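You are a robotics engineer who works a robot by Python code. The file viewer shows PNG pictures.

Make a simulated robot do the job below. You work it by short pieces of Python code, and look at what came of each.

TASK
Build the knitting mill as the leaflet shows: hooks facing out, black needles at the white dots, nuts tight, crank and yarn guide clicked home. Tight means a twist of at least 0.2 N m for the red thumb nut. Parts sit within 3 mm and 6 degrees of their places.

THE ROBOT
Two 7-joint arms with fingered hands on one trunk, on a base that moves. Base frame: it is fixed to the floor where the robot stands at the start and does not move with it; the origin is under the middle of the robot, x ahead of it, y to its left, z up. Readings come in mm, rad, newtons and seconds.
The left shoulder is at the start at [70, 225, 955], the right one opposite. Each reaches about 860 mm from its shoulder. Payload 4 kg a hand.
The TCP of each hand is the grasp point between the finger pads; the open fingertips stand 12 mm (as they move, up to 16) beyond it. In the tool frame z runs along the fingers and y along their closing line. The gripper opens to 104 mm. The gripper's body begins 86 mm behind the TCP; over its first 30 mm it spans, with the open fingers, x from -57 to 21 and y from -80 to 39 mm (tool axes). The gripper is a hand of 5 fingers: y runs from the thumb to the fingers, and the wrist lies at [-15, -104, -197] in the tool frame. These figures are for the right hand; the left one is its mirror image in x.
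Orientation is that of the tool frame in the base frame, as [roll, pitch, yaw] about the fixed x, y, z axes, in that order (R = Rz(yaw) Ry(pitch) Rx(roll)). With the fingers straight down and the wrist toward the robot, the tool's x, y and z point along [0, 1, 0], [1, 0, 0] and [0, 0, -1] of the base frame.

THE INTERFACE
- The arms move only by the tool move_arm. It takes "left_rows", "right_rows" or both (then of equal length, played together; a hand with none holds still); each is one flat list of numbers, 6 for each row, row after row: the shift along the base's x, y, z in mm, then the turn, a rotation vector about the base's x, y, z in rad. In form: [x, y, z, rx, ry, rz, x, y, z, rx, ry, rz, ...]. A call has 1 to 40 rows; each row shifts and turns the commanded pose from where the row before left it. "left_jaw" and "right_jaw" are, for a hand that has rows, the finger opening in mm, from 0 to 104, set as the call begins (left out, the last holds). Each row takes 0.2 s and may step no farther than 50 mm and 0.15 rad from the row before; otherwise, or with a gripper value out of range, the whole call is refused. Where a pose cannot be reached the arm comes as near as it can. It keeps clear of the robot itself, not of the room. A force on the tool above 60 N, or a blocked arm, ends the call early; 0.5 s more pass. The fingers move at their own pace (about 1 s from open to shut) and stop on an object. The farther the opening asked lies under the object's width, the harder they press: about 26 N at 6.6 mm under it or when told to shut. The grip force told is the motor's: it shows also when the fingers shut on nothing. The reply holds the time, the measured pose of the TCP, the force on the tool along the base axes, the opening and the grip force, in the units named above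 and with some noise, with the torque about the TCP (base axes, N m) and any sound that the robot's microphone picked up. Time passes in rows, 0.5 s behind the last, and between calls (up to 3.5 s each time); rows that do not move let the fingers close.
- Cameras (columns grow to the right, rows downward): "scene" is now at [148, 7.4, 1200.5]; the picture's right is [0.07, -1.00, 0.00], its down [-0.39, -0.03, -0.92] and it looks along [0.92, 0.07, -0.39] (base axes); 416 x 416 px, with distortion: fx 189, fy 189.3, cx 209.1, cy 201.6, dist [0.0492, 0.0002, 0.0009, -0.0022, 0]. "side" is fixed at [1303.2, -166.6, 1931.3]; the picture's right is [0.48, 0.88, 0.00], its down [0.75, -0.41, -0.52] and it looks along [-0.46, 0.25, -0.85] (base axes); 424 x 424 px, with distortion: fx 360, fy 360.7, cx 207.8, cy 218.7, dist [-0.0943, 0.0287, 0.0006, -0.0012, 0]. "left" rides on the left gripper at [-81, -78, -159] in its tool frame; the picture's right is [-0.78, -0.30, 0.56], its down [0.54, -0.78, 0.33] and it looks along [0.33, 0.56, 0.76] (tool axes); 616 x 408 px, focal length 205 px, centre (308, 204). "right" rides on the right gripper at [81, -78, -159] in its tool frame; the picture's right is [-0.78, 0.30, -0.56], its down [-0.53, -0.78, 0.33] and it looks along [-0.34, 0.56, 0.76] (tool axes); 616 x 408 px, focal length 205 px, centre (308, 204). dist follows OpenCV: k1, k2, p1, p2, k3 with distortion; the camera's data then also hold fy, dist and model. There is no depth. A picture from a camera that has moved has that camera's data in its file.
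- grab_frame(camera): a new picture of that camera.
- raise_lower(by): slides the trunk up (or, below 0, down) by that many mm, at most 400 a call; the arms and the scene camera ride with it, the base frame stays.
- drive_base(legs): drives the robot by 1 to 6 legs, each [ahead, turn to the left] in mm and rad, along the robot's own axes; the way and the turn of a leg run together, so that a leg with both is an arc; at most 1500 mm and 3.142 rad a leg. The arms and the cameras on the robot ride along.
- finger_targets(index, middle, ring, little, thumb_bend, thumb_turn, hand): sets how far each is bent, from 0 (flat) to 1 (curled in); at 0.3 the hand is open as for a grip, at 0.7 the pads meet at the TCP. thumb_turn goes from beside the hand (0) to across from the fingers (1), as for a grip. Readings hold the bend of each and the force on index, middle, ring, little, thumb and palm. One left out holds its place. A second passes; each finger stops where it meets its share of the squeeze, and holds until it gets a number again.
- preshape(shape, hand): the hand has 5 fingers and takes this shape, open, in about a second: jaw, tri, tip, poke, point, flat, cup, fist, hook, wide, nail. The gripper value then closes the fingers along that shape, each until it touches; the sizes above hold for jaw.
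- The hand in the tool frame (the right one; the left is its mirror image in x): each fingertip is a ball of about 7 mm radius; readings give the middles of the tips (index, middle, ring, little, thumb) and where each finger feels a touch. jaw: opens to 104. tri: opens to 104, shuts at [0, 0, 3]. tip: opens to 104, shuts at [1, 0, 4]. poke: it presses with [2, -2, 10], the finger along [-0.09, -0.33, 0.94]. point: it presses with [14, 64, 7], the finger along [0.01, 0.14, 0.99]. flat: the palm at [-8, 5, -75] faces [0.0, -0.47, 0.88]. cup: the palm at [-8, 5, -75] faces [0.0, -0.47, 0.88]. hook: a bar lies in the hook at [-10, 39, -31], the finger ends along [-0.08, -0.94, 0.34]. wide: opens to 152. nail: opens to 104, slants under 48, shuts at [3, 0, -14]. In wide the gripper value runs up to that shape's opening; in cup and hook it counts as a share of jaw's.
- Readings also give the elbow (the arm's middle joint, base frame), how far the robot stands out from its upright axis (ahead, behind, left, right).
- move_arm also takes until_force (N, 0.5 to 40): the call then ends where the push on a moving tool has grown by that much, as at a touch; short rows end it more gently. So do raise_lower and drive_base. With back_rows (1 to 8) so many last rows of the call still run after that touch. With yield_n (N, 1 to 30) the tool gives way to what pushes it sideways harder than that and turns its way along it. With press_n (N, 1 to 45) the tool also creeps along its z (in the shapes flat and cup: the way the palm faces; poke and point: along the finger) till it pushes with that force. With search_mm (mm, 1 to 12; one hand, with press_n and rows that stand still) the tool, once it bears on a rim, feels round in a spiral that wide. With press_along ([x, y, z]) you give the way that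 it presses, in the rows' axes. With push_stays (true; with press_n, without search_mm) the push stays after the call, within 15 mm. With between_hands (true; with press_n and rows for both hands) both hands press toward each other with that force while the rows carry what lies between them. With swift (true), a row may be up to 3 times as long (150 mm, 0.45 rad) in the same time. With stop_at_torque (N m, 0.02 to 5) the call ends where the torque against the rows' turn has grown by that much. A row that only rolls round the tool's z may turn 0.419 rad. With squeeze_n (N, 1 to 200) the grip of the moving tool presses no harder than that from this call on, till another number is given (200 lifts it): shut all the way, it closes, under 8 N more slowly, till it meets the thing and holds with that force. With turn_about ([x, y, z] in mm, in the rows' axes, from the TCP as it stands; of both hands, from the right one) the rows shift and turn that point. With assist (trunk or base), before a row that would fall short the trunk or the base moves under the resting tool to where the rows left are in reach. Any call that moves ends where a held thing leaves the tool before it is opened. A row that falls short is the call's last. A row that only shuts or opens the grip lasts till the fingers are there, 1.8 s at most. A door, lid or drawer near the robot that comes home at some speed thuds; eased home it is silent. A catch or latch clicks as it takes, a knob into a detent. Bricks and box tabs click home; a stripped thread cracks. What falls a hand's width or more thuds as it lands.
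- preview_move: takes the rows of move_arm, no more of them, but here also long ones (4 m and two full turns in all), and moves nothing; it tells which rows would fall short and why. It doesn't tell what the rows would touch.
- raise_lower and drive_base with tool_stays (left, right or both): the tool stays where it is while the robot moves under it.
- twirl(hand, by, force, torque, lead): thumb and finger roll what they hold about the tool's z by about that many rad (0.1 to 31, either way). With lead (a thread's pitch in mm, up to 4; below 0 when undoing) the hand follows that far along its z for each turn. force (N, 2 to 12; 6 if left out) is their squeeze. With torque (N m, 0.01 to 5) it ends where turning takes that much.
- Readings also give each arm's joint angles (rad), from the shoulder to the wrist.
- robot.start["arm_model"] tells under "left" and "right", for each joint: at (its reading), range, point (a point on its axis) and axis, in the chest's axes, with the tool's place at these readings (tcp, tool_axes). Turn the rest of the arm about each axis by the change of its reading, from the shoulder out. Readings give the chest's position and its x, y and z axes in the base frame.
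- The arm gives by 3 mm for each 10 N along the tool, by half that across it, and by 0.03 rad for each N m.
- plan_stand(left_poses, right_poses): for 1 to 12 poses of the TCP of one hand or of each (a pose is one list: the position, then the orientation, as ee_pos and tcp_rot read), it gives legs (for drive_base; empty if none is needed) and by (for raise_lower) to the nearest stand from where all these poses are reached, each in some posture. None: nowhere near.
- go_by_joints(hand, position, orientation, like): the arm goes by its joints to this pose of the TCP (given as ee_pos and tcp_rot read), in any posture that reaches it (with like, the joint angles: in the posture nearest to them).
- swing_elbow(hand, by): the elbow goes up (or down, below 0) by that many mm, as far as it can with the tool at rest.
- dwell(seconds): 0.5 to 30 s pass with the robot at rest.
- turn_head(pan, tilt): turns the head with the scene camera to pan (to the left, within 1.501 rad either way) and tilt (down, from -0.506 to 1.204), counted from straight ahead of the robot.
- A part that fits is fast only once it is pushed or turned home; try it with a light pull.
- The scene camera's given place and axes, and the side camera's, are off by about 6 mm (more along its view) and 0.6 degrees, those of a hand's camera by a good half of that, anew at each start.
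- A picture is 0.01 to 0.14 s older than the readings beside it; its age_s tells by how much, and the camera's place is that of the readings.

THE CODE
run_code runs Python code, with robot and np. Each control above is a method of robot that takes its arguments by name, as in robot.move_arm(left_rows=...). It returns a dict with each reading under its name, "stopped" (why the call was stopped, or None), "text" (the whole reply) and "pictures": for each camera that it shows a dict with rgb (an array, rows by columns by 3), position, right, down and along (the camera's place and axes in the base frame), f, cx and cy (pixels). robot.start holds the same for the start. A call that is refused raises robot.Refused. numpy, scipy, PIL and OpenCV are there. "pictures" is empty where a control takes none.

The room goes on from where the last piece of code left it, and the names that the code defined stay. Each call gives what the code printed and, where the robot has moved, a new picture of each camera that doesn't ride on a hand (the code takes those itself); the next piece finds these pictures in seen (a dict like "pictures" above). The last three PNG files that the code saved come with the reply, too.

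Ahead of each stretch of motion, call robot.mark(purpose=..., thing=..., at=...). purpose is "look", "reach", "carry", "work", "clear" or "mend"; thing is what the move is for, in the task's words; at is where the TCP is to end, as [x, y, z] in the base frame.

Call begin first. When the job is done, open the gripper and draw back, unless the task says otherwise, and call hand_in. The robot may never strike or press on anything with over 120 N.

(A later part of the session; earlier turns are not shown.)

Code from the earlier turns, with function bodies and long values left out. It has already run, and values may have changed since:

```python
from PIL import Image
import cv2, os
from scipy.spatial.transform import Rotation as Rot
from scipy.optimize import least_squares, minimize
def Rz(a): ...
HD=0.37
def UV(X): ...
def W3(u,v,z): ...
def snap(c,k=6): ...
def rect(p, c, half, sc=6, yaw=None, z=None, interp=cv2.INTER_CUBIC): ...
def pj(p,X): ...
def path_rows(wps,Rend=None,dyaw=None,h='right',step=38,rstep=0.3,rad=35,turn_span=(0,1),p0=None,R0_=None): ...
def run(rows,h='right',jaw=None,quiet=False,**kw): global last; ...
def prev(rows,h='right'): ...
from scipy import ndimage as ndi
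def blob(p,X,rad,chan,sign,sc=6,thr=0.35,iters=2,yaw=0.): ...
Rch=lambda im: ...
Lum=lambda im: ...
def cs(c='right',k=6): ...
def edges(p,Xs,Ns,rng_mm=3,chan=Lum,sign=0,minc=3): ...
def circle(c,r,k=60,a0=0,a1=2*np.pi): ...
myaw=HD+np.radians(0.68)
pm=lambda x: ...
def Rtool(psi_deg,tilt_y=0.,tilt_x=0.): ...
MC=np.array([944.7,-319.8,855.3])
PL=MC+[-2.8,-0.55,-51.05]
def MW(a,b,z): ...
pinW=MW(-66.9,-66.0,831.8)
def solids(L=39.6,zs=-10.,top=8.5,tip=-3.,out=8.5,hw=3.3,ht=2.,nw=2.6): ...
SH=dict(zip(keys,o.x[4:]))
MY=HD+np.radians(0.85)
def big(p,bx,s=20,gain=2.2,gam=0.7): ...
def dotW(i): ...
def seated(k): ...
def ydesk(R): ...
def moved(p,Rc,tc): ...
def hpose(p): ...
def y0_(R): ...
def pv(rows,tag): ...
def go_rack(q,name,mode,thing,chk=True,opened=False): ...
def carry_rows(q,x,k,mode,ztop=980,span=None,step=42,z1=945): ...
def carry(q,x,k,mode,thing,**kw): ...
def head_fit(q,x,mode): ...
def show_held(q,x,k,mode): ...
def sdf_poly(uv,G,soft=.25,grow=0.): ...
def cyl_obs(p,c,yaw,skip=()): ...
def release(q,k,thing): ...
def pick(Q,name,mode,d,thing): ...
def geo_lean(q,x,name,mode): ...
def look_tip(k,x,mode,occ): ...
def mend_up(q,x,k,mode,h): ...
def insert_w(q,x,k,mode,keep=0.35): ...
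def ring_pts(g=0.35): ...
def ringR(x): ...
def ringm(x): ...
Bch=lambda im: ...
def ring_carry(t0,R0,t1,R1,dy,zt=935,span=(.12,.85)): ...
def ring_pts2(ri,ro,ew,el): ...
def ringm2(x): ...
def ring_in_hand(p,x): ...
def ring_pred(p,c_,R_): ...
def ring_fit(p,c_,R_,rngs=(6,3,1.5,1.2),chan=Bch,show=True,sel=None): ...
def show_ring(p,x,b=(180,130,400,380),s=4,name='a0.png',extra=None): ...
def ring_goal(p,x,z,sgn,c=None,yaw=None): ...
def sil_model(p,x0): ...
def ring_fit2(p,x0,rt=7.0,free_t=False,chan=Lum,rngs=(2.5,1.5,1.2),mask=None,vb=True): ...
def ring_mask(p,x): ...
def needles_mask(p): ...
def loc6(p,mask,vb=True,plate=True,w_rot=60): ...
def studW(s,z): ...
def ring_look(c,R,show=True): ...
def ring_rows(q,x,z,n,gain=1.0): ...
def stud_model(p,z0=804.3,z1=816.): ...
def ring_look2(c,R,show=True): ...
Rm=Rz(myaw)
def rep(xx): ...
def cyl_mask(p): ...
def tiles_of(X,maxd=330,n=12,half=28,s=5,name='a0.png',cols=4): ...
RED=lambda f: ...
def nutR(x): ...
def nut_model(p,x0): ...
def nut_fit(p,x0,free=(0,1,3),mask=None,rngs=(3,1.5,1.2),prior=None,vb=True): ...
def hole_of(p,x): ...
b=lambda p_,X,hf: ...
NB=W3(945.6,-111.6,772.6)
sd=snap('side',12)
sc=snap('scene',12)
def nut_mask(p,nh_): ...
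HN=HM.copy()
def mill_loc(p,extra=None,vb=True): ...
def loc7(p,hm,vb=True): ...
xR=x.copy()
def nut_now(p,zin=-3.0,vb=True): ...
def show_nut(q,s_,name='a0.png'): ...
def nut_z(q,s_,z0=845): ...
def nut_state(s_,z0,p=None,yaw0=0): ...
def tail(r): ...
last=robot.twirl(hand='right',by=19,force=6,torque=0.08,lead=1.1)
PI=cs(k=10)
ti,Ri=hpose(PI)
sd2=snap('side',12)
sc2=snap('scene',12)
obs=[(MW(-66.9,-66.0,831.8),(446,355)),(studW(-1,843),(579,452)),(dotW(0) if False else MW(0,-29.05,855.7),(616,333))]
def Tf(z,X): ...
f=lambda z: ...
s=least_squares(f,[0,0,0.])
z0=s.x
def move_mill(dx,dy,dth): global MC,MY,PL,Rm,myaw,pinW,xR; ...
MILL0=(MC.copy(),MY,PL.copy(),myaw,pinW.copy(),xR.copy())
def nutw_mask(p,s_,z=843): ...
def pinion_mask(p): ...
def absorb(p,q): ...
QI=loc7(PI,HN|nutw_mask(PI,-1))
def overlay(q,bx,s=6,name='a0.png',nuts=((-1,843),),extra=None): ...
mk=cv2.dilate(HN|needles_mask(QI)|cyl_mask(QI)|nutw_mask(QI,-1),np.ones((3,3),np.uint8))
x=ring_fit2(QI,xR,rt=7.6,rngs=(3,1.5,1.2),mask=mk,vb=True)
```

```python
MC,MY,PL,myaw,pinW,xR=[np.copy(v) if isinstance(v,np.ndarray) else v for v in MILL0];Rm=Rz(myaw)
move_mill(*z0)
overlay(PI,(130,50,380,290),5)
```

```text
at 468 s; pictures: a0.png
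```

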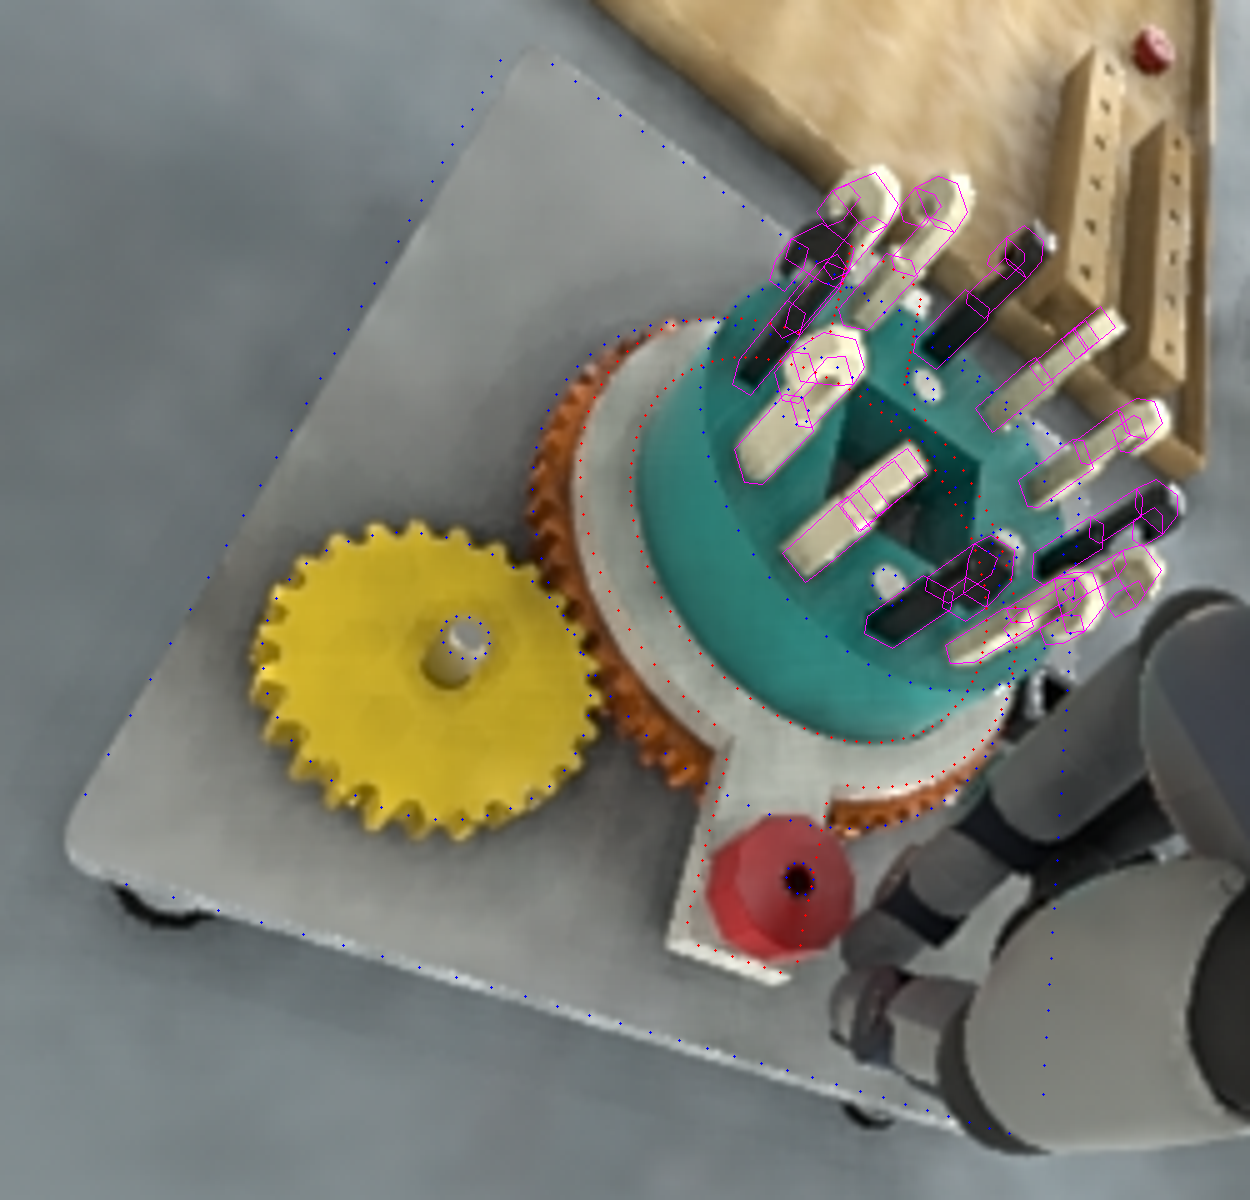

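```python
def loc8(p,hm,vb=True,w_rot=150,rngs=(3,2,1.3),nuts=()):
    """camera correction from dots, clean plate edges and the clamp ring's outline"""
    q=p
    for it,rg in enumerate(rngs):
        nm=needles_mask(q);cm=cyl_mask(q);rm=ring_mask(q,xR);base=hm|nm
        for s_,z in nuts: base=base|nutw_mask(q,s_,z)
        DT=lambda m:ndi.distance_transform_edt(1-m);D0=DT(base);D1=DT(base|cm);D2=DT(base|cm|rm|pinion_mask(q))
        ok=lambda D,u,d:0<=u[0]<615 and 0<=u[1]<407 and D[int(round(u[1])),int(round(u[0]))]>d
        ob=[]
        for k in range(4):
            X=dotW(k)
            if ok(D0,pj(q,X)[0],3.6):
                Xb,pk=blob(q,X,6,Rch,1)
                if pk>30 and np.linalg.norm(Xb-X)<4: ob.append((X,pj(q,Xb)[0]))
        Xs,Ns=pm([*PL,myaw,103.3,115.6]);back=np.sum((q['position']-Xs)*Ns,1)<0
        E1=[e for e in edges(q,Xs,Ns,rg,Lum,-1,2) if back[e[0]] and ok(D2,e[1],3)]
        Xr,Nr=sil_model(q,xR)(xR);E2=[e for e in edges(q,Xr,Nr,min(rg,2),Lum,-1,4) if ok(D1,e[1],2)]
        XX=np.array([Xs[e[0]] for e in E1]+[Xr[e[0]] for e in E2]);U=np.array([e[1] for e in E1+E2]);Nn=np.array([e[2] for e in E1+E2])
        def f(z):
            Rc=Rot.from_rotvec(z[3:]).as_matrix();T=lambda X:(X-MC)@Rc.T+MC+z[:3]
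            return np.concatenate([(pj(q,T(X))[0]-u)*3 for X,u in ob]+[z[3:5]*w_rot,z[:3]*.01,np.sum((pj(q,T(XX))-U)*Nn,1)*.6])
        s=least_squares(f,np.zeros(6),loss='cauchy',f_scale=max(.25,rg*.2),x_scale=[1,1,1,.005,.005,.005]);z=s.x
        Ri=Rot.from_rotvec(z[3:]).as_matrix().T;q=moved(q,Ri,MC-Ri@(MC+z[:3]))
    if vb:
        k=2*len(ob)+5;print('dots',(s.fun[:2*len(ob)]/3).round(2).tolist(),'plate',len(E1),np.median(abs(s.fun[k:k+len(E1)]/.6)).round(2),'ring',len(E2),np.median(abs(s.fun[k+len(E1):]/.6)).round(2),'moved',(q['position']-p['position']).round(2))
    return q
QI=loc8(PI,HN,nuts=((-1,843),));absorb(PI,QI);QI=loc8(PI,HN,nuts=((-1,843),))
print(MC-MILL0[0],np.degrees(myaw-MILL0[3]));print(nut_z(QI,-1,843))
overlay(QI,(170,70,380,270),6)
mk=cv2.dilate(HN|needles_mask(QI)|cyl_mask(QI)|nutw_mask(QI,-1),np.ones((3,3),np.uint8))
x=ring_fit2(QI,xR,rt=7.6,rngs=(2,1.5,1.2),mask=mk,vb=True);rep(x)
```

```text
dots [0.44, 0.07] plate 41 0.09 ring 61 0.13 moved [4.05 2.2  1.15]
mill moves [ 0.79 -0.61  1.72] [ 0.84 -0.61 -1.08]
dots [0.42, 0.41] plate 41 0.09 ring 57 0.14 moved [0.26 1.66 1.23]
[-12.96  -3.45   0.  ] -3.7139010391190928
(np.float64(843.0951978652517), np.float64(0.32716118821908585), array([ 959.6 , -409.09,  843.1 ]))
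  n [62] med 0.07 inl 60
bottom centre [ -0.58  -0.16 -36.71] z 818.6 normal [0.01 0.   1.  ] yaw 0.03 [array([ -0.12,  -0.16, -20.26]), array([ -0.03,  -0.16, -19.55])]
at 468 s; pictures: a0.png
```

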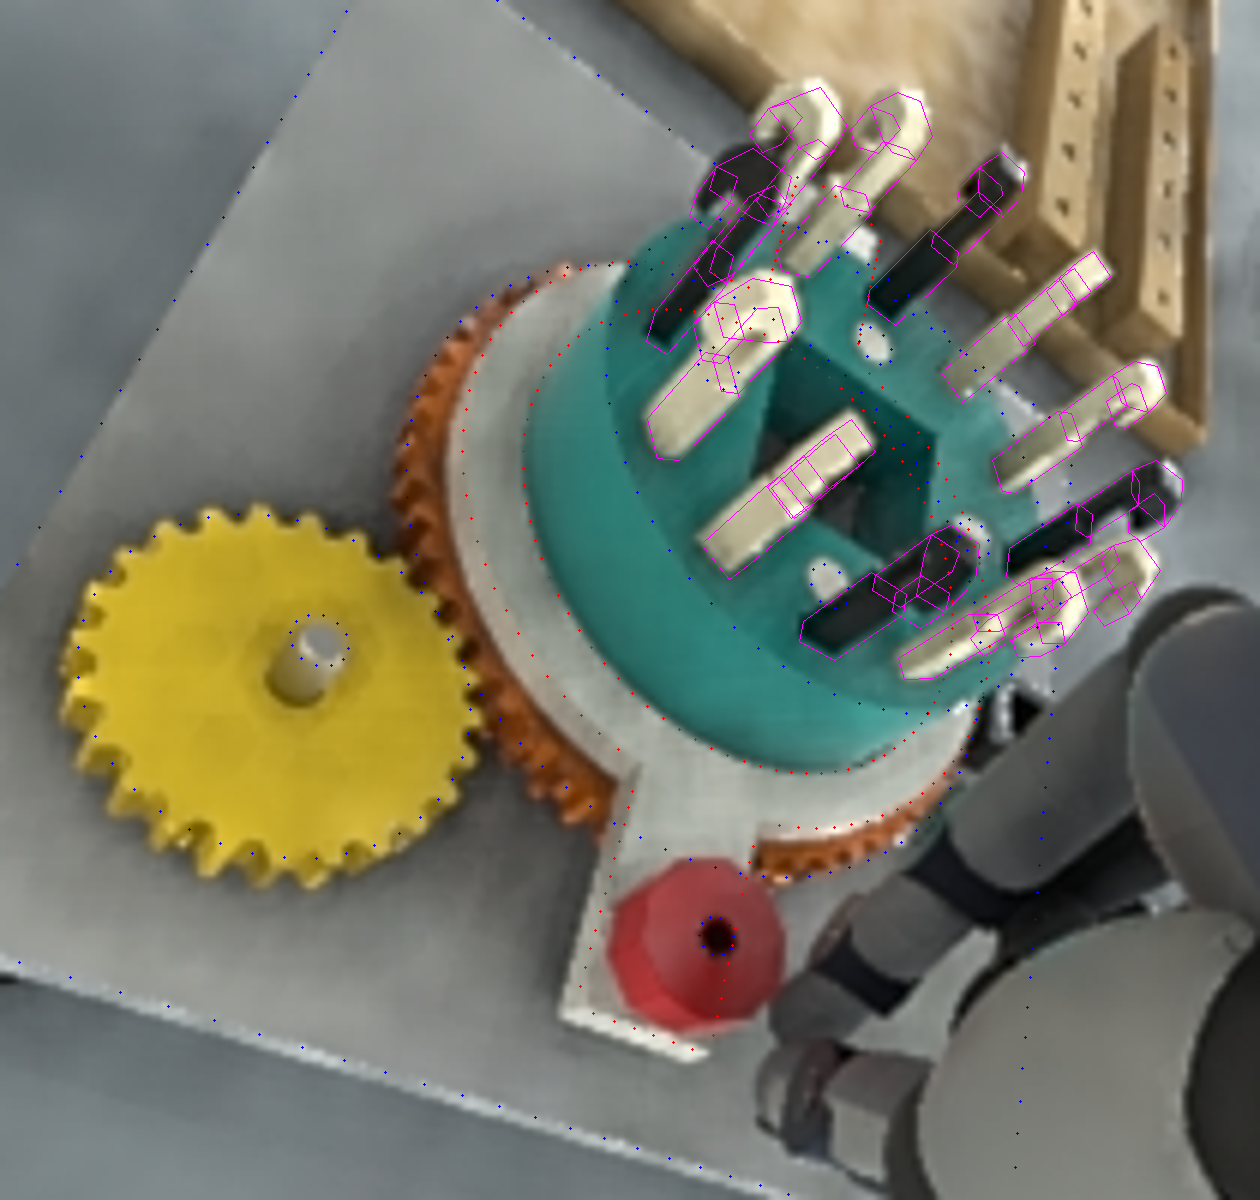

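```python
def nut_yaw(q,s_,z,mask=None):
    out=[]
    for y0 in (0,12,24):
        x=nut_fit(q,[*studW(s_,z),HD+np.radians(y0),12.7,10.5,0,0],free=(0,1,3),mask=mask,rngs=(1.5,1.2,1.0),vb=False)
        Xs,Ns=nut_model(q,x)(x);E=edges(q,Xs,Ns,1.0,RED,-1,3);e=np.array([abs((pj(q,Xs[i])[0]-u)@n_) for i,u,n_ in E if mask is None or not mask[int(round(u[1])),int(round(u[0]))]])
        out.append((np.mean(np.minimum(e,.5)),x))
    e,x=min(out,key=lambda o:o[0]);print('nut yaw',[(round(o[0],2),round(np.degrees(o[1][3]-HD)%36,1)) for o in out],((x[:3]-studW(s_,0))@Rm).round(2));return np.degrees(x[3]-HD)%36,x
ny,xn=nut_yaw(QI,-1,843.1)
ti,Ri=hpose(QI);print(((ti-studW(-1,0))@Rm).round(1),ydesk(Ri),np.degrees(myaw-HD))
ps0=ny if ny>14 else ny+36
PC_=np.array([0.5,-0.5,3.8]);R1=Rtool(ps0);g=studW(-1,843.1-5.2)-R1@PC_
rows=path_rows([ti+[0,0,16],g+[0,0,16]],R1,p0=ti,R0_=Ri,step=10,rad=10,turn_span=(0.05,.9));print(ps0,g,np.round(rows,2))
dn=[[0,0,-4,0,0,0]]*4;tw=[[0,0,0,0,0,-0.1]]*11
pv(rows+dn+tw,'all')
```

```text
nut yaw [(np.float64(0.17), np.float64(2.3)), (np.float64(0.17), np.float64(35.7)), (np.float64(0.17), np.float64(2.3))] [ -0.05  -0.41 843.1 ]
[ 20.6 -10.4 843.2] 75.95661324017877 -3.0339010391190935
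38.334531925504194 [ 960.01 -408.74  841.7 ] [[ 0.    0.    3.49  0.    0.   -0.04]
 [-0.04  0.01  5.5   0.    0.01 -0.12]
 [-2.02  0.33  4.95  0.    0.01 -0.12]
 [-5.07  0.83  1.55  0.    0.01 -0.12]
 [-5.42  0.88 -0.34  0.    0.01 -0.12]
 [-5.42  0.88 -0.37  0.    0.01 -0.12]
 [-4.18  0.68 -0.28  0.    0.   -0.02]]
all 22 every row is in reach
at 468 s; pictures: scene, side
```

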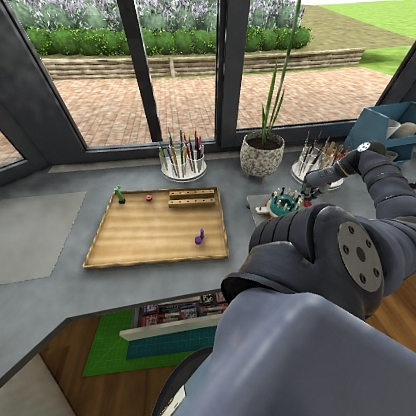

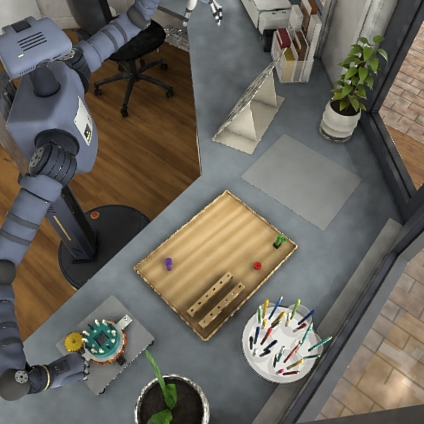

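```python
R1=Rtool(37);g=studW(-1,843.1-5.2)-R1@PC_
rows=path_rows([ti+[0,0,17],g+[0,0,17]],R1,p0=ti,R0_=Ri,step=10,rad=8,turn_span=(0.05,.9))
robot.mark(purpose='mend',thing='red thumb nut',at=[float(v) for v in g])
r=run(rows,jaw=22)
PJ=cs(k=10);QJ=loc8(PJ,HN,nuts=((-1,843),));tj,Rj=hpose(QJ);print(nut_z(QJ,-1,843),((tj-studW(-1,0))@Rm).round(1),ydesk(Rj),Rj[:,2])
ny,xn=nut_yaw(QJ,-1,843.1,mask=HN)
overlay(QJ,(150,90,380,300),5)
```

```text
t=469.8 stopped=None
 right: pos [ 958.3 -407.6  858.2] rot [3.137, 0.01, 2.586] F [ 0.  -0.3  0.2] T [-0.04 -0.01  0.  ] gap 23.2 grip 0.2 ff [0.0, 0.0, 0.0, 0.0, 0.0, 0.0] q [-0.9   0.54  1.49  1.55 -1.64  1.42  2.22] elbow [ 609.6 -509.6  989.2]
  > right joints allow a turn about the tool's z of: [1.047, -1.92]
dots [0.72, 0.06, 0.35, 0.04, 0.07, 0.02] plate 33 0.16 ring 76 0.16 moved [ 1.36 -1.42 -1.28]
(np.float64(841.8340254659604), np.float64(0.29536380041129423), array([ 959.38, -409.21,  841.83])) [ -0.2   1.  856.9] 36.93494798238168 [ 0.01  0.01 -1.  ]
nut yaw [(np.float64(0.19), np.float64(2.0)), (np.float64(0.17), np.float64(4.0)), (np.float64(0.14), np.float64(32.8))] [ -0.72  -0.16 843.1 ]
at 470 s; pictures: scene, side, a0.png
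```

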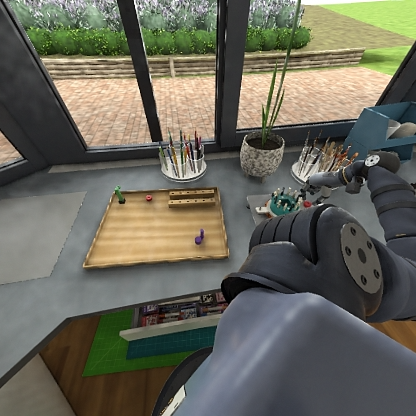

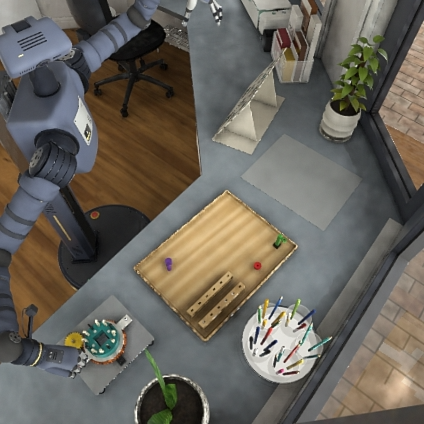

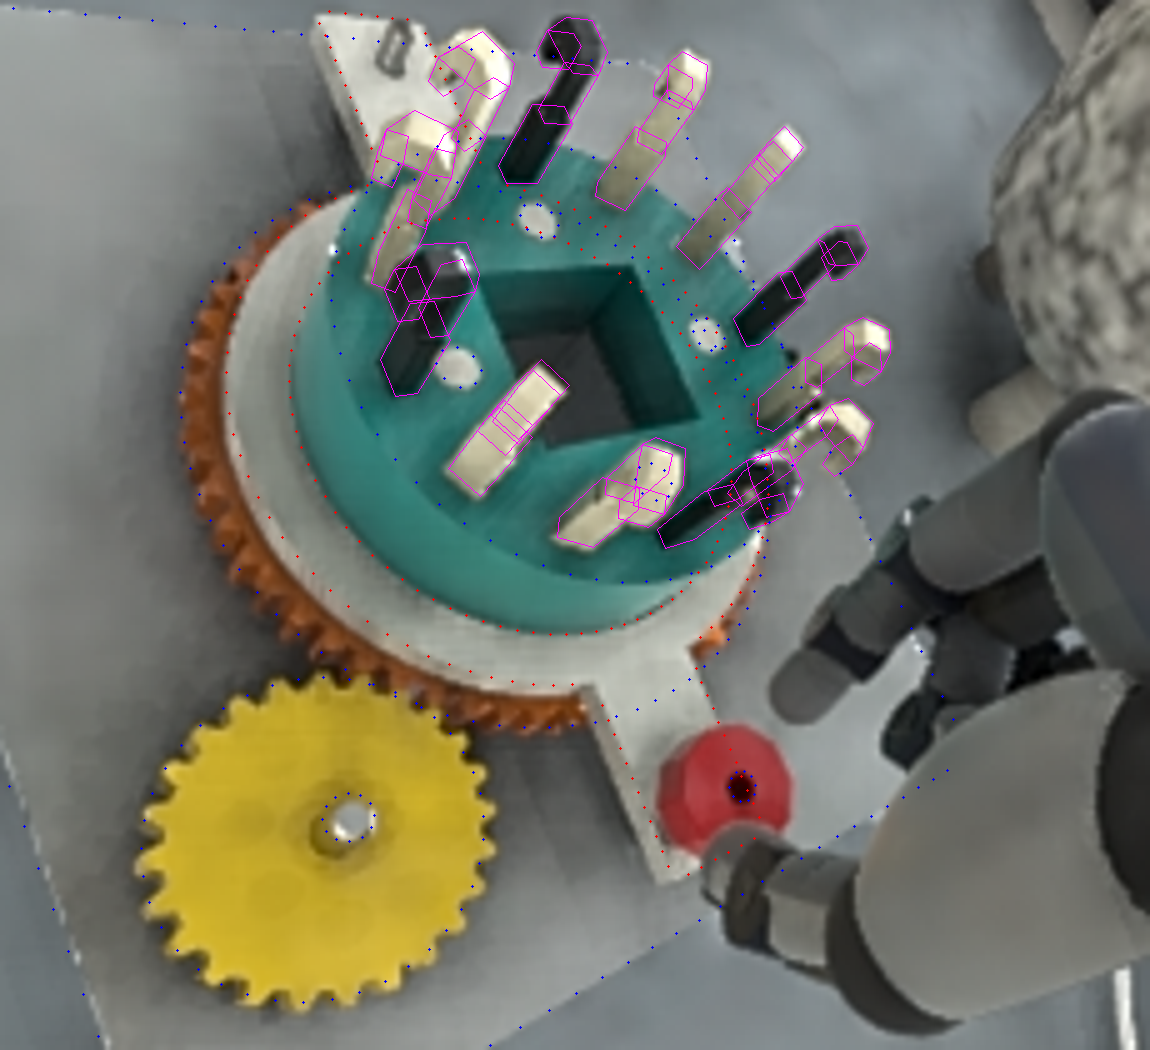

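```python
R1=Rtool(35);g=studW(-1,837.3)-R1@PC_
dv=g-tj;rv=Rot.from_matrix(R1@Rj.T).as_rotvec();print(dv,rv)
w=np.array([.06,.2,.3,.28,.16]);wl=np.array([.4,.4,.2,0,0])
rows=[[dv[0]*l,dv[1]*l,dv[2]*a,*(rv*l)] for a,l in zip(w,wl)]
robot.mark(purpose='reach',thing='red thumb nut',at=[float(v) for v in g])
r=run(rows,jaw=36,until_force=5)
PK=cs(k=10);QK=loc8(PK,HN,nuts=((-1,843),));tk,Rk=hpose(QK);z,e,X=nut_z(QK,-1,842.5);print(z,e,'axis in hand',((studW(-1,837.3)-tk)@Rk).round(2),((X-tk)@Rk).round(2),ydesk(Rk),r['right_fingertips'])
ny,xn=nut_yaw(QK,-1,842.3)
show_nut(QK,-1)
```

```text
[  1.2   -0.73 -15.85] [-0.01  0.01 -0.03]
t=471.1 stopped=None
 right: pos [ 960.5 -408.9  841.9] rot [-3.141, 0.001, 2.556] F [ 0.2  0.3 -0.2] T [-0.02 -0.02  0.03] gap 36.3 grip 0.0 ff [0.1, 0.1, 0.1, 0.0, 0.0, 0.0] q [-0.89  0.53  1.46  1.54 -1.66  1.38  2.23] elbow [ 610.5 -506.3  984.5]
  > right joints allow a turn about the tool's z of: [1.047, -2.443]
dots [0.9, 0.19, 0.63, 0.0, 0.4, 0.2] plate 33 0.1 ring 79 0.22 moved [-0.16  0.44 -1.16]
842.6776838078832 0.13779246049558103 axis in hand [ 0.88 -0.74  4.65] [ 0.8  -0.84 -0.73] 35.105008212516836 [[-0.2, 25.5, 3.8], [-8.9, -4.0, -46.4], [-25.0, -7.0, -55.2], [-36.1, -7.6, -60.9], [0.3, -25.6, 3.5]]
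nut yaw [(np.float64(0.15), np.float64(1.0)), (np.float64(0.15), np.float64(0.9)), (np.float64(0.16), np.float64(2.0))] [ -0.52   0.03 842.3 ]
at 471 s; pictures: scene, side, a0.png
```

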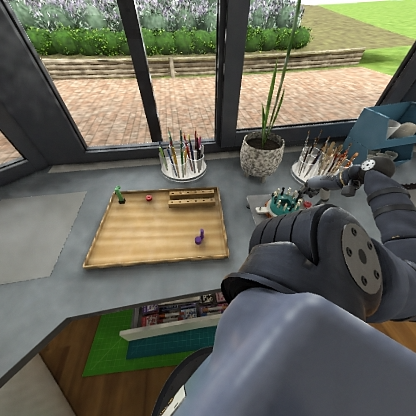

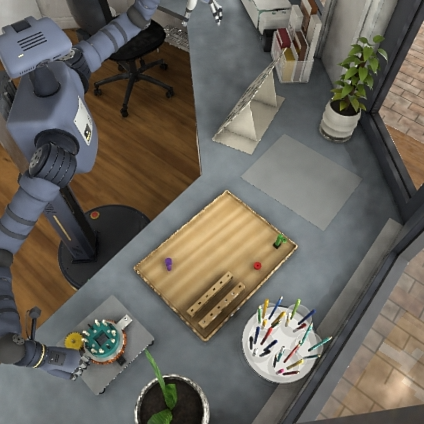

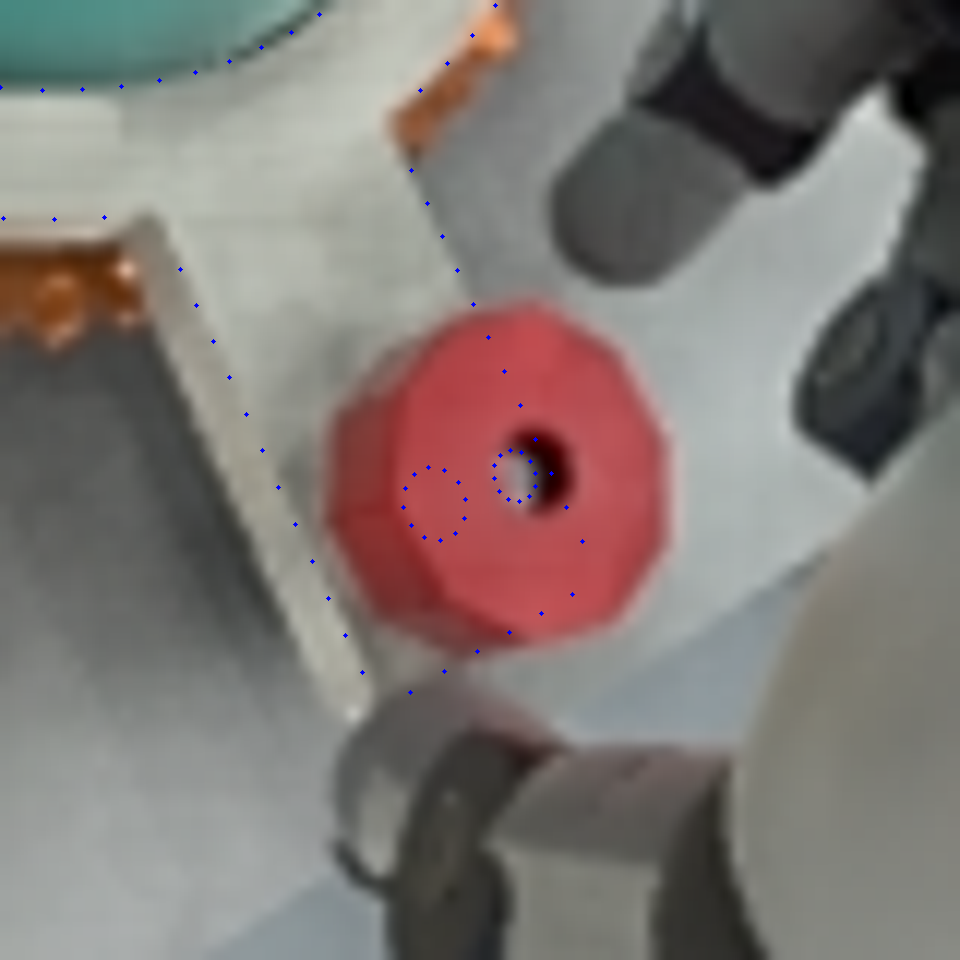

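```python
robot.mark(purpose='work',thing='red thumb nut',at=[float(v) for v in tk])
r=run([[0,0,0,0,0,0]]*3,jaw=10,squeeze_n=30)
print(r['right_fingertips'],r.get('right_touch'),r.get('right_mean force'))
if not r['stopped'] and r['right_finger_gap']>15:
    ab=studW(-1,tk[2])-tk
    r=run([[0,0,0,0,0,-0.035]]*20,stop_at_torque=0.25,turn_about=[float(ab[0]),float(ab[1]),0.])
    print(r['right_fingertips'],r.get('right_touch'));tail(r)
PLc=cs(k=10);QL=loc8(PLc,HN,nuts=((-1,843),));print(ydesk(hpose(PLc)[1]),ydesk(hpose(QL)[1]));ny,xn=nut_yaw(QL,-1,842.3,mask=HN);show_nut(QL,-1)
```

```text
t=472.6 stopped=None
 right: pos [ 961.7 -410.4  841.5] rot [3.14, 0.002, 2.554] F [-0.1 -1.8  1.1] T [-0.01 -0.02 -0.03] gap 20.3 grip 25.9 ff [23.1, 0.0, 0.1, 0.0, 23.9, 0.0] q [-0.89  0.53  1.46  1.54 -1.66  1.38  2.23] elbow [ 610.5 -506.3  984.5]
  > left_mean force: [0.07, -0.16, -0.16]
  > right_mean force: [-0.12, -0.87, 0.21]
  > right joints allow a turn about the tool's z of: [1.047, -2.443]
[[1.4, 15.6, 2.9], [-7.8, -3.1, -56.4], [-25.0, -6.7, -63.2], [-36.1, -7.5, -69.2], [-0.5, -18.3, 1.4]] [[2.4, 12.0, 3.4], None, None, None, [-0.1, -13.0, 2.3]] [-0.12, -0.87, 0.21]
t=475.9 stopped=stopped in row 11 (right hand): the torque grew by the amount asked; the commanded pose is now the measured one
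 right: pos [ 961.9 -408.4  842.1] rot [3.142, 0.0, 2.229] F [-0.8  0.3  0. ] T [ 0.03 -0.04  0.27] gap 18.6 grip 26.3 ff [25.5, 0.0, 0.1, 0.0, 25.7, 0.0] q [-0.82  0.44  1.47  1.69 -1.89  1.31  2.58] elbow [ 585.1 -494.3  962.1]
  > right joints allow a turn about the tool's z of: [0.698, -2.793]
  > stopped in row 11 (right hand): the torque grew by the amount asked; the commanded pose is now the measured one
[[1.9, 15.4, 4.4], [-8.0, -2.2, -59.7], [-24.8, -3.9, -66.6], [-37.2, -6.5, -69.5], [-3.3, -17.9, 1.9]] [[2.2, 12.5, 4.1], None, None, None, [-2.5, -12.3, 2.9]]
stopped in row 11 (right hand): the torque grew by the amount asked; the commanded pose is now the measured one | stopped in row 11 (right hand): the torque grew by the amount asked; the commanded pose is now the measured one [961.9, -408.4, 842.1] [-0.8, 0.3, 0.0] [0.03, -0.04, 0.27] 18.6
dots [0.88, 0.05, 0.86, 0.31] plate 67 0.37 ring 82 0.17 moved [0.68 1.14 1.34]
16.560584442123215 16.464676261335274
nut yaw [(np.float64(0.15), np.float64(33.1)), (np.float64(0.16), np.float64(5.8)), (np.float64(0.17), np.float64(32.6))] [ -0.64  -0.57 842.3 ]
at 476 s; pictures: scene, side, a0.png
```

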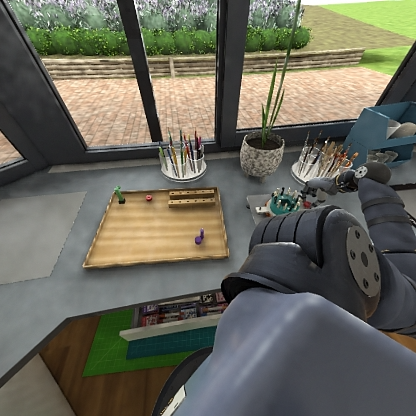

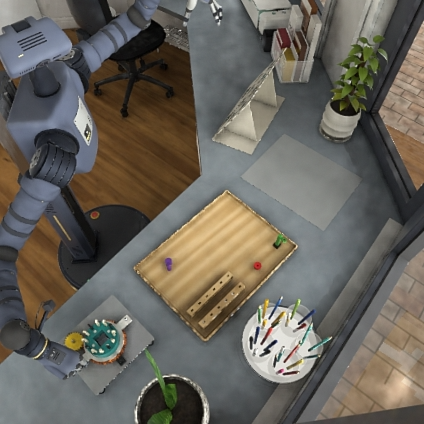

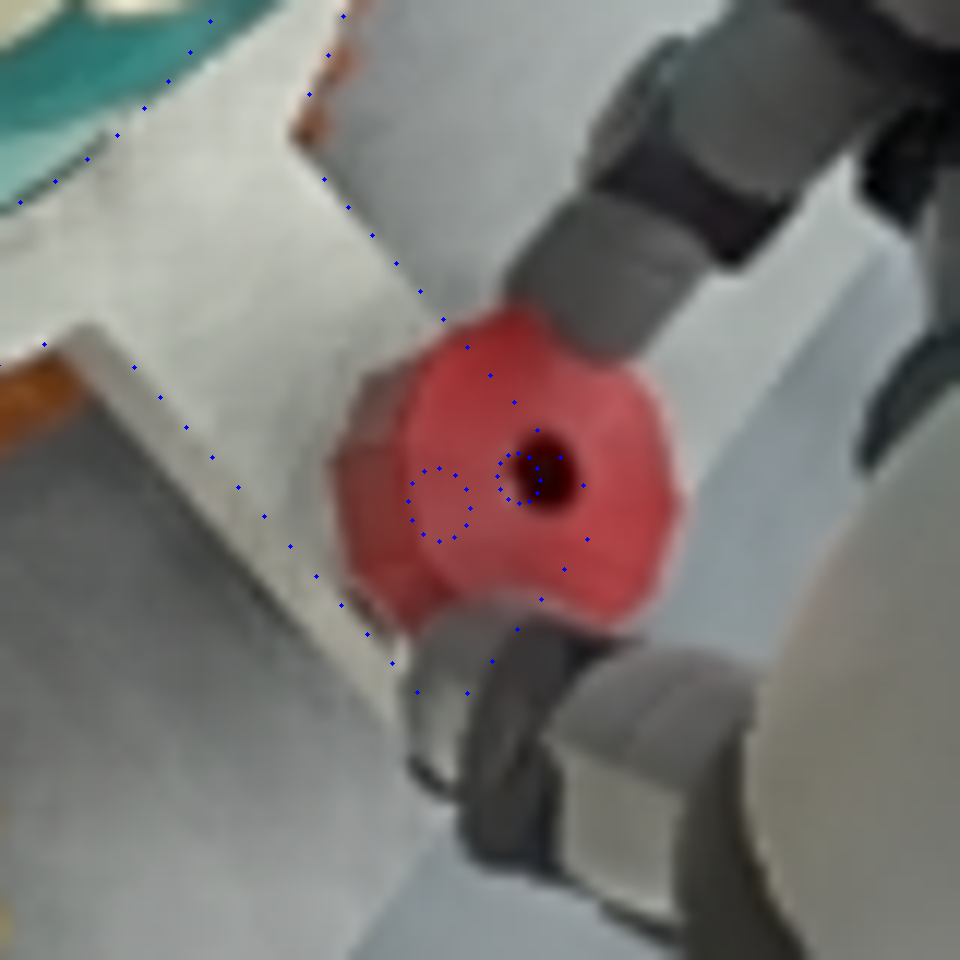

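```python
tl,Rl=hpose(QL);ab=studW(-1,tl[2])-tl
r=run([[0,0,0,0,0,-0.025]]*3,stop_at_torque=0.1,turn_about=[float(ab[0]),float(ab[1]),0.])
print(r['right_fingertips'],r.get('right_touch'));tail(r)
PM=cs(k=10);QM2=loc8(PM,HN,nuts=((-1,843),));print(ydesk(hpose(PM)[1]),ydesk(hpose(QM2)[1]))
T=[np.clip(rect(q_,studW(-1,842.5),20,10,yaw=myaw)*1.2,0,255).astype(np.uint8) for q_ in (QK,QL,QM2)]
Image.fromarray(np.hstack(T)).save('a0.png')
```

```text
t=477.2 stopped=None
 right: pos [ 961.8 -408.5  842. ] rot [-3.139, -0.004, 2.164] F [ 0.3 -0.5  0.7] T [0.01 0.   0.31] gap 18.7 grip 25.6 ff [26.2, 0.0, 0.1, 0.0, 26.7, 0.1] q [-0.82  0.43  1.47  1.72 -1.93  1.3   2.66] elbow [ 583.4 -494.2  957.3]
  > right joints allow a turn about the tool's z of: [0.698, -2.793]
[[-0.5, 13.7, 3.9], [-8.0, -2.2, -59.7], [-24.8, -3.9, -66.6], [-37.2, -6.5, -69.5], [-0.7, -17.9, 1.8]] [[0.1, 11.6, 3.5], None, None, None, [0.1, -13.5, 2.7]]
None | head pan, tilt: [-0.948, 0.801] [961.8, -408.5, 842.0] [0.3, -0.5, 0.7] [0.01, 0.0, 0.31] 18.7
dots [0.86, -0.0, 0.85, 0.18] plate 64 0.3 ring 82 0.14 moved [ 1.13  1.39 -0.64]
12.793562103831707 12.766217490427179
at 477 s; pictures: scene, side, a0.png
```

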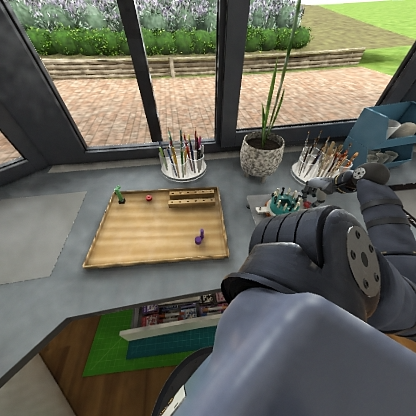

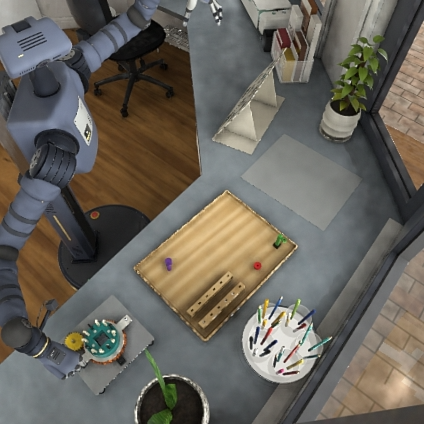

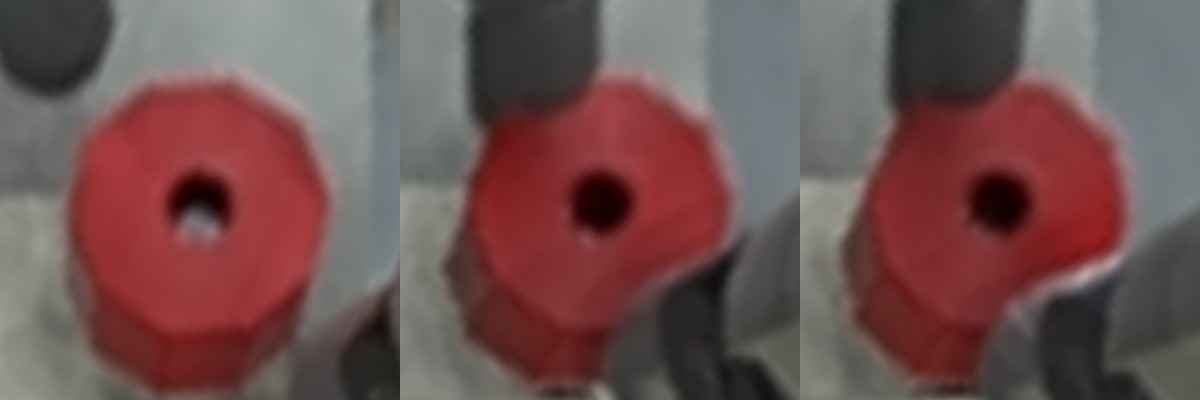

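```python
tm,Rm2=hpose(QM2)
def coarse(rows,k=2):
    out=[]
    for i in range(0,len(rows),k):
        R=np.eye(3);d=np.zeros(3)
        for r_ in rows[i:i+k]: d+=r_[:3];R=Rot.from_rotvec(r_[3:]).as_matrix()@R
        out.append([*d,*Rot.from_matrix(R).as_rotvec()])
    return out
for ps in (50,86):
  for ts in ((0.1,.95),(0.1,.7)):
    hvB=NB+[0,0,32];Rp=Rtool(ps)
    r1=path_rows([[tm[0],tm[1],935],W3(810,-480,935),W3(940,-140,850),hvB],Rp,p0=tm,R0_=Rm2,rad=30,turn_span=ts)
    gB=NB+[0,0,-1.2];r2=[[*(gB-hvB),0,0,0]]
    hv=studW(1,866);r3=path_rows([gB+[0,0,70],[hv[0],hv[1],915],hv],Rtool(178),p0=gB,R0_=Rp,rad=30,turn_span=(0.1,.88),dyaw=np.radians(178-ps))
    pv(r1,f'{ps} {ts} a');pv(coarse(r1)+r2+r3,f'{ps} {ts} b')
```

```text
50 (0.1, 0.95) a 22 every row is in reach
50 (0.1, 0.95) b 33 right hand would fall short: row 31 (row 31: joint 1, 6 at its end (1 is at the shoulder); short by 8.0 mm and 0.017 rad; another 
50 (0.1, 0.7) a 22 every row is in reach
50 (0.1, 0.7) b 33 right hand would fall short: row 31 (row 31: joint 1, 6 at its end (1 is at the shoulder); short by 8.0 mm and 0.017 rad; another 
86 (0.1, 0.95) a 22 every row is in reach
86 (0.1, 0.95) b 29 every row is in reach
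86 (0.1, 0.7) a 22 every row is in reach
86 (0.1, 0.7) b 29 every row is in reach
at 477 s; pictures: scene, side
```

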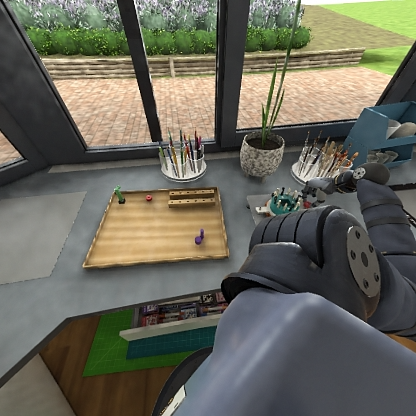

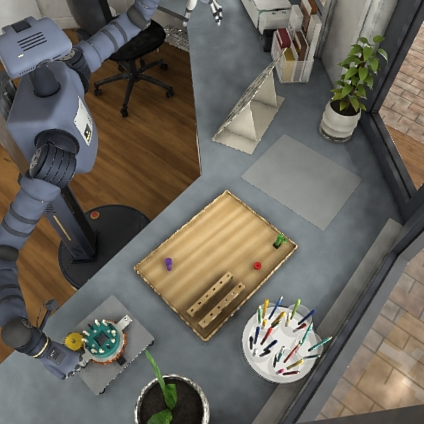

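```python
Rp=Rtool(86);hvB=NB+[0,0,26]
r1=path_rows([[tm[0],tm[1],935],W3(810,-480,935),W3(940,-140,850),hvB],Rp,p0=tm,R0_=Rm2,rad=30,turn_span=(0.16,.92))
rows=[[0,0,0,0,0,0]]+r1
if prev(rows):
    robot.mark(purpose='reach',thing='red thumb nut',at=[float(v) for v in NB])
    r=run(rows,jaw=40)
    PN=cs(k=8);tn,Rn=hpose(PN)
    h,pk=blob(PN,NB,8,Rch,-1);h,pk=blob(PN,h,5.5,Rch,-1)
    xb=nut_fit(PN,[*h,HD+np.radians(14),12.8,10.5,0,0],free=(0,1,3),mask=HN);print(UV(h),UV(xb[:3]),np.degrees(xb[3]-HD)%36,UV(tn),ydesk(Rn))
    Image.fromarray(big(PN,(150,60,450,330),4,gain=1.1,gam=.9)).save('a0.png')
```

```text
23 rows: every row is in reach
t=483.2 stopped=None
 right: pos [924.5 234.9 799.7] rot [3.129, 0.006, -2.853] F [-0.6 -0.3 -0.5] T [0.   0.   0.02] gap 41.2 grip 0.1 ff [0.1, 0.0, 0.1, 0.0, 0.0, 0.0] q [ 0.88  0.65 -0.45  0.81 -1.87  1.18  2.18] elbow [ 786.5 -116.1 1004.1]
  > right joints allow a turn about the tool's z of: [0.524, -0.349]
  n [17] med 0.1 inl 12
[ 946.68 -113.06  772.6 ] [ 946.76 -113.05  772.6 ] 14.167217988736034 [ 945.98 -115.44  799.03] 85.31035265416727
at 483 s; pictures: scene, side, a0.png
```

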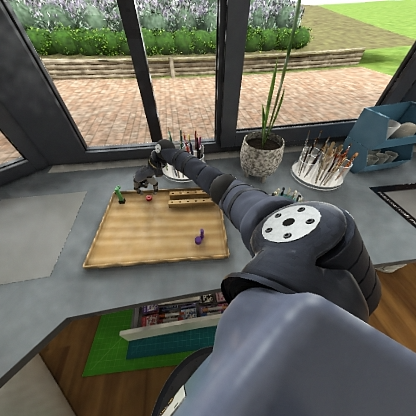

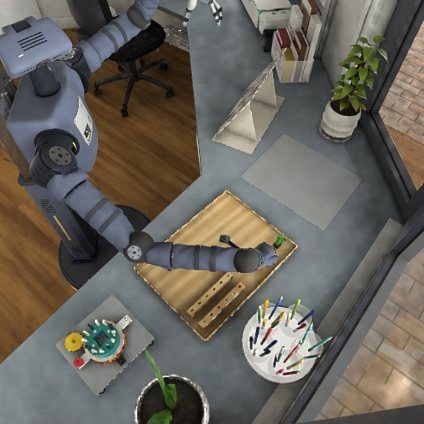

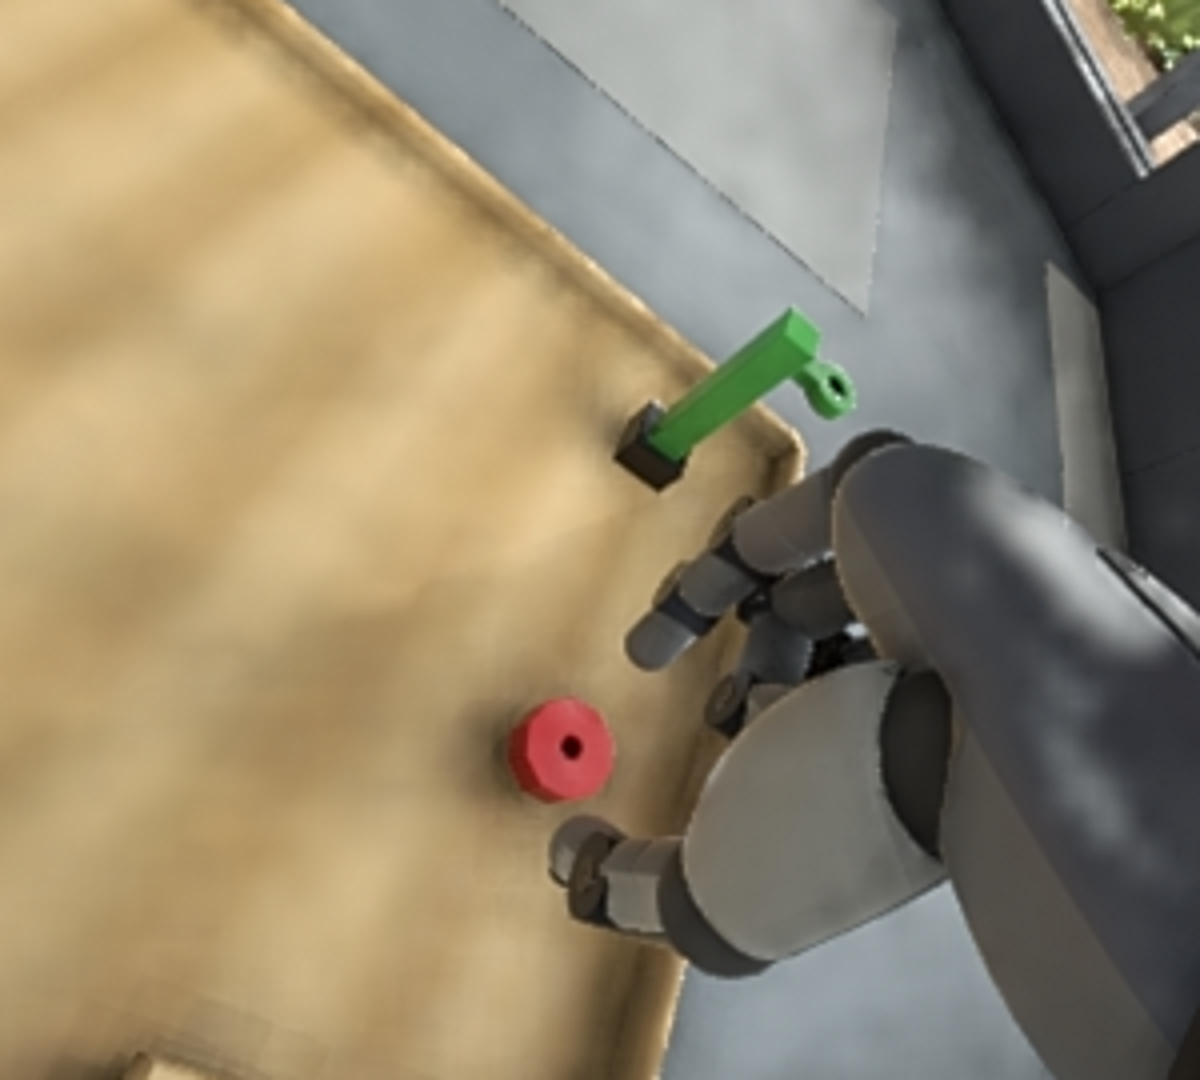

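```python
Rg=Rtool(86);g=xb[:3]+[0,0,-4.8]-Rg@np.array([0.6,-0.6,3.8])
dn=path_rows([g+[0,0,12],g],Rg,p0=tn,R0_=Rn,step=11,rad=8);print(np.round(dn,2))
if prev(dn):
    r=run(dn)
    PO=cs(k=8);to_,Ro=hpose(PO);h,pk=blob(PO,xb[:3],5.5,Rch,-1);hh=(h-to_)@Ro;print('hole in hand',hh.round(2),UV(to_))
    if abs(hh[0]-.3)<1.6 and abs(hh[1])<2.2 and -3.5<hh[2]<0.3 and not r['stopped']:
        r=run([[0,0,0,0,0,0]],jaw=10,squeeze_n=12);print(r['right_fingertips'],r.get('right_touch'))
        PP=cs(k=8);tp,Rp_=hpose(PP);h,pk=blob(PP,xb[:3],5.5,Rch,-1);print('hole in hand',((h-tp)@Rp_).round(2),UV(tp))
        Image.fromarray(big(PP,(270,200,350,280),12,gain=1.1,gam=.9)).save('a0.png')
```

```text
[[ 0.08  0.96 -4.52 -0.    0.    0.  ]
 [ 0.14  1.77 -9.07 -0.    0.    0.  ]
 [ 0.04  0.54 -9.22 -0.    0.    0.  ]
 [ 0.    0.   -4.62 -0.   -0.    0.  ]]
4 rows: every row is in reach
t=484.3 stopped=None
 right: pos [923.7 240.5 770.8] rot [3.14, 0.004, -2.844] F [-0.9  0.   0. ] T [-0.03 -0.01  0.02] gap 41.2 grip 0.0 ff [0.0, 0.1, 0.1, 0.1, 0.0, 0.1] q [ 0.9   0.6  -0.46  0.68 -1.86  1.14  2.09] elbow [775.1 -98.3 999.6]
  > right joints allow a turn about the tool's z of: [0.524, -0.175]
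hole in hand [-0.09 -1.93 -0.65] [ 947.23 -109.09  771.96]
t=485.6 stopped=None
 right: pos [923.7 240.5 770.9] rot [3.14, 0.006, -2.846] F [-0.3 -0.7  1.1] T [ 0.02 -0.03  0.  ] gap 24.4 grip 5.4 ff [3.1, 0.0, 0.0, 0.0, 3.2, 0.0] q [ 0.9   0.6  -0.46  0.68 -1.87  1.14  2.09] elbow [775.1 -98.3 999.6]
  > left_mean force: [-0.1, 0.04, -0.11]
  > right_mean force: [-0.04, 0.36, 0.03]
  > right joints allow a turn about the tool's z of: [0.524, -0.175]
[[0.3, 18.4, 3.4], [-8.1, -3.3, -52.7], [-25.6, -6.8, -61.0], [-36.1, -8.8, -67.4], [0.0, -19.0, 3.1]] [[3.3, 13.5, 4.0], None, None, None, [1.7, -13.4, 2.8]]
hole in hand [ 1.24  0.2  -0.59] [ 947.18 -109.04  772.02]
at 486 s; pictures: scene, side, a0.png
```

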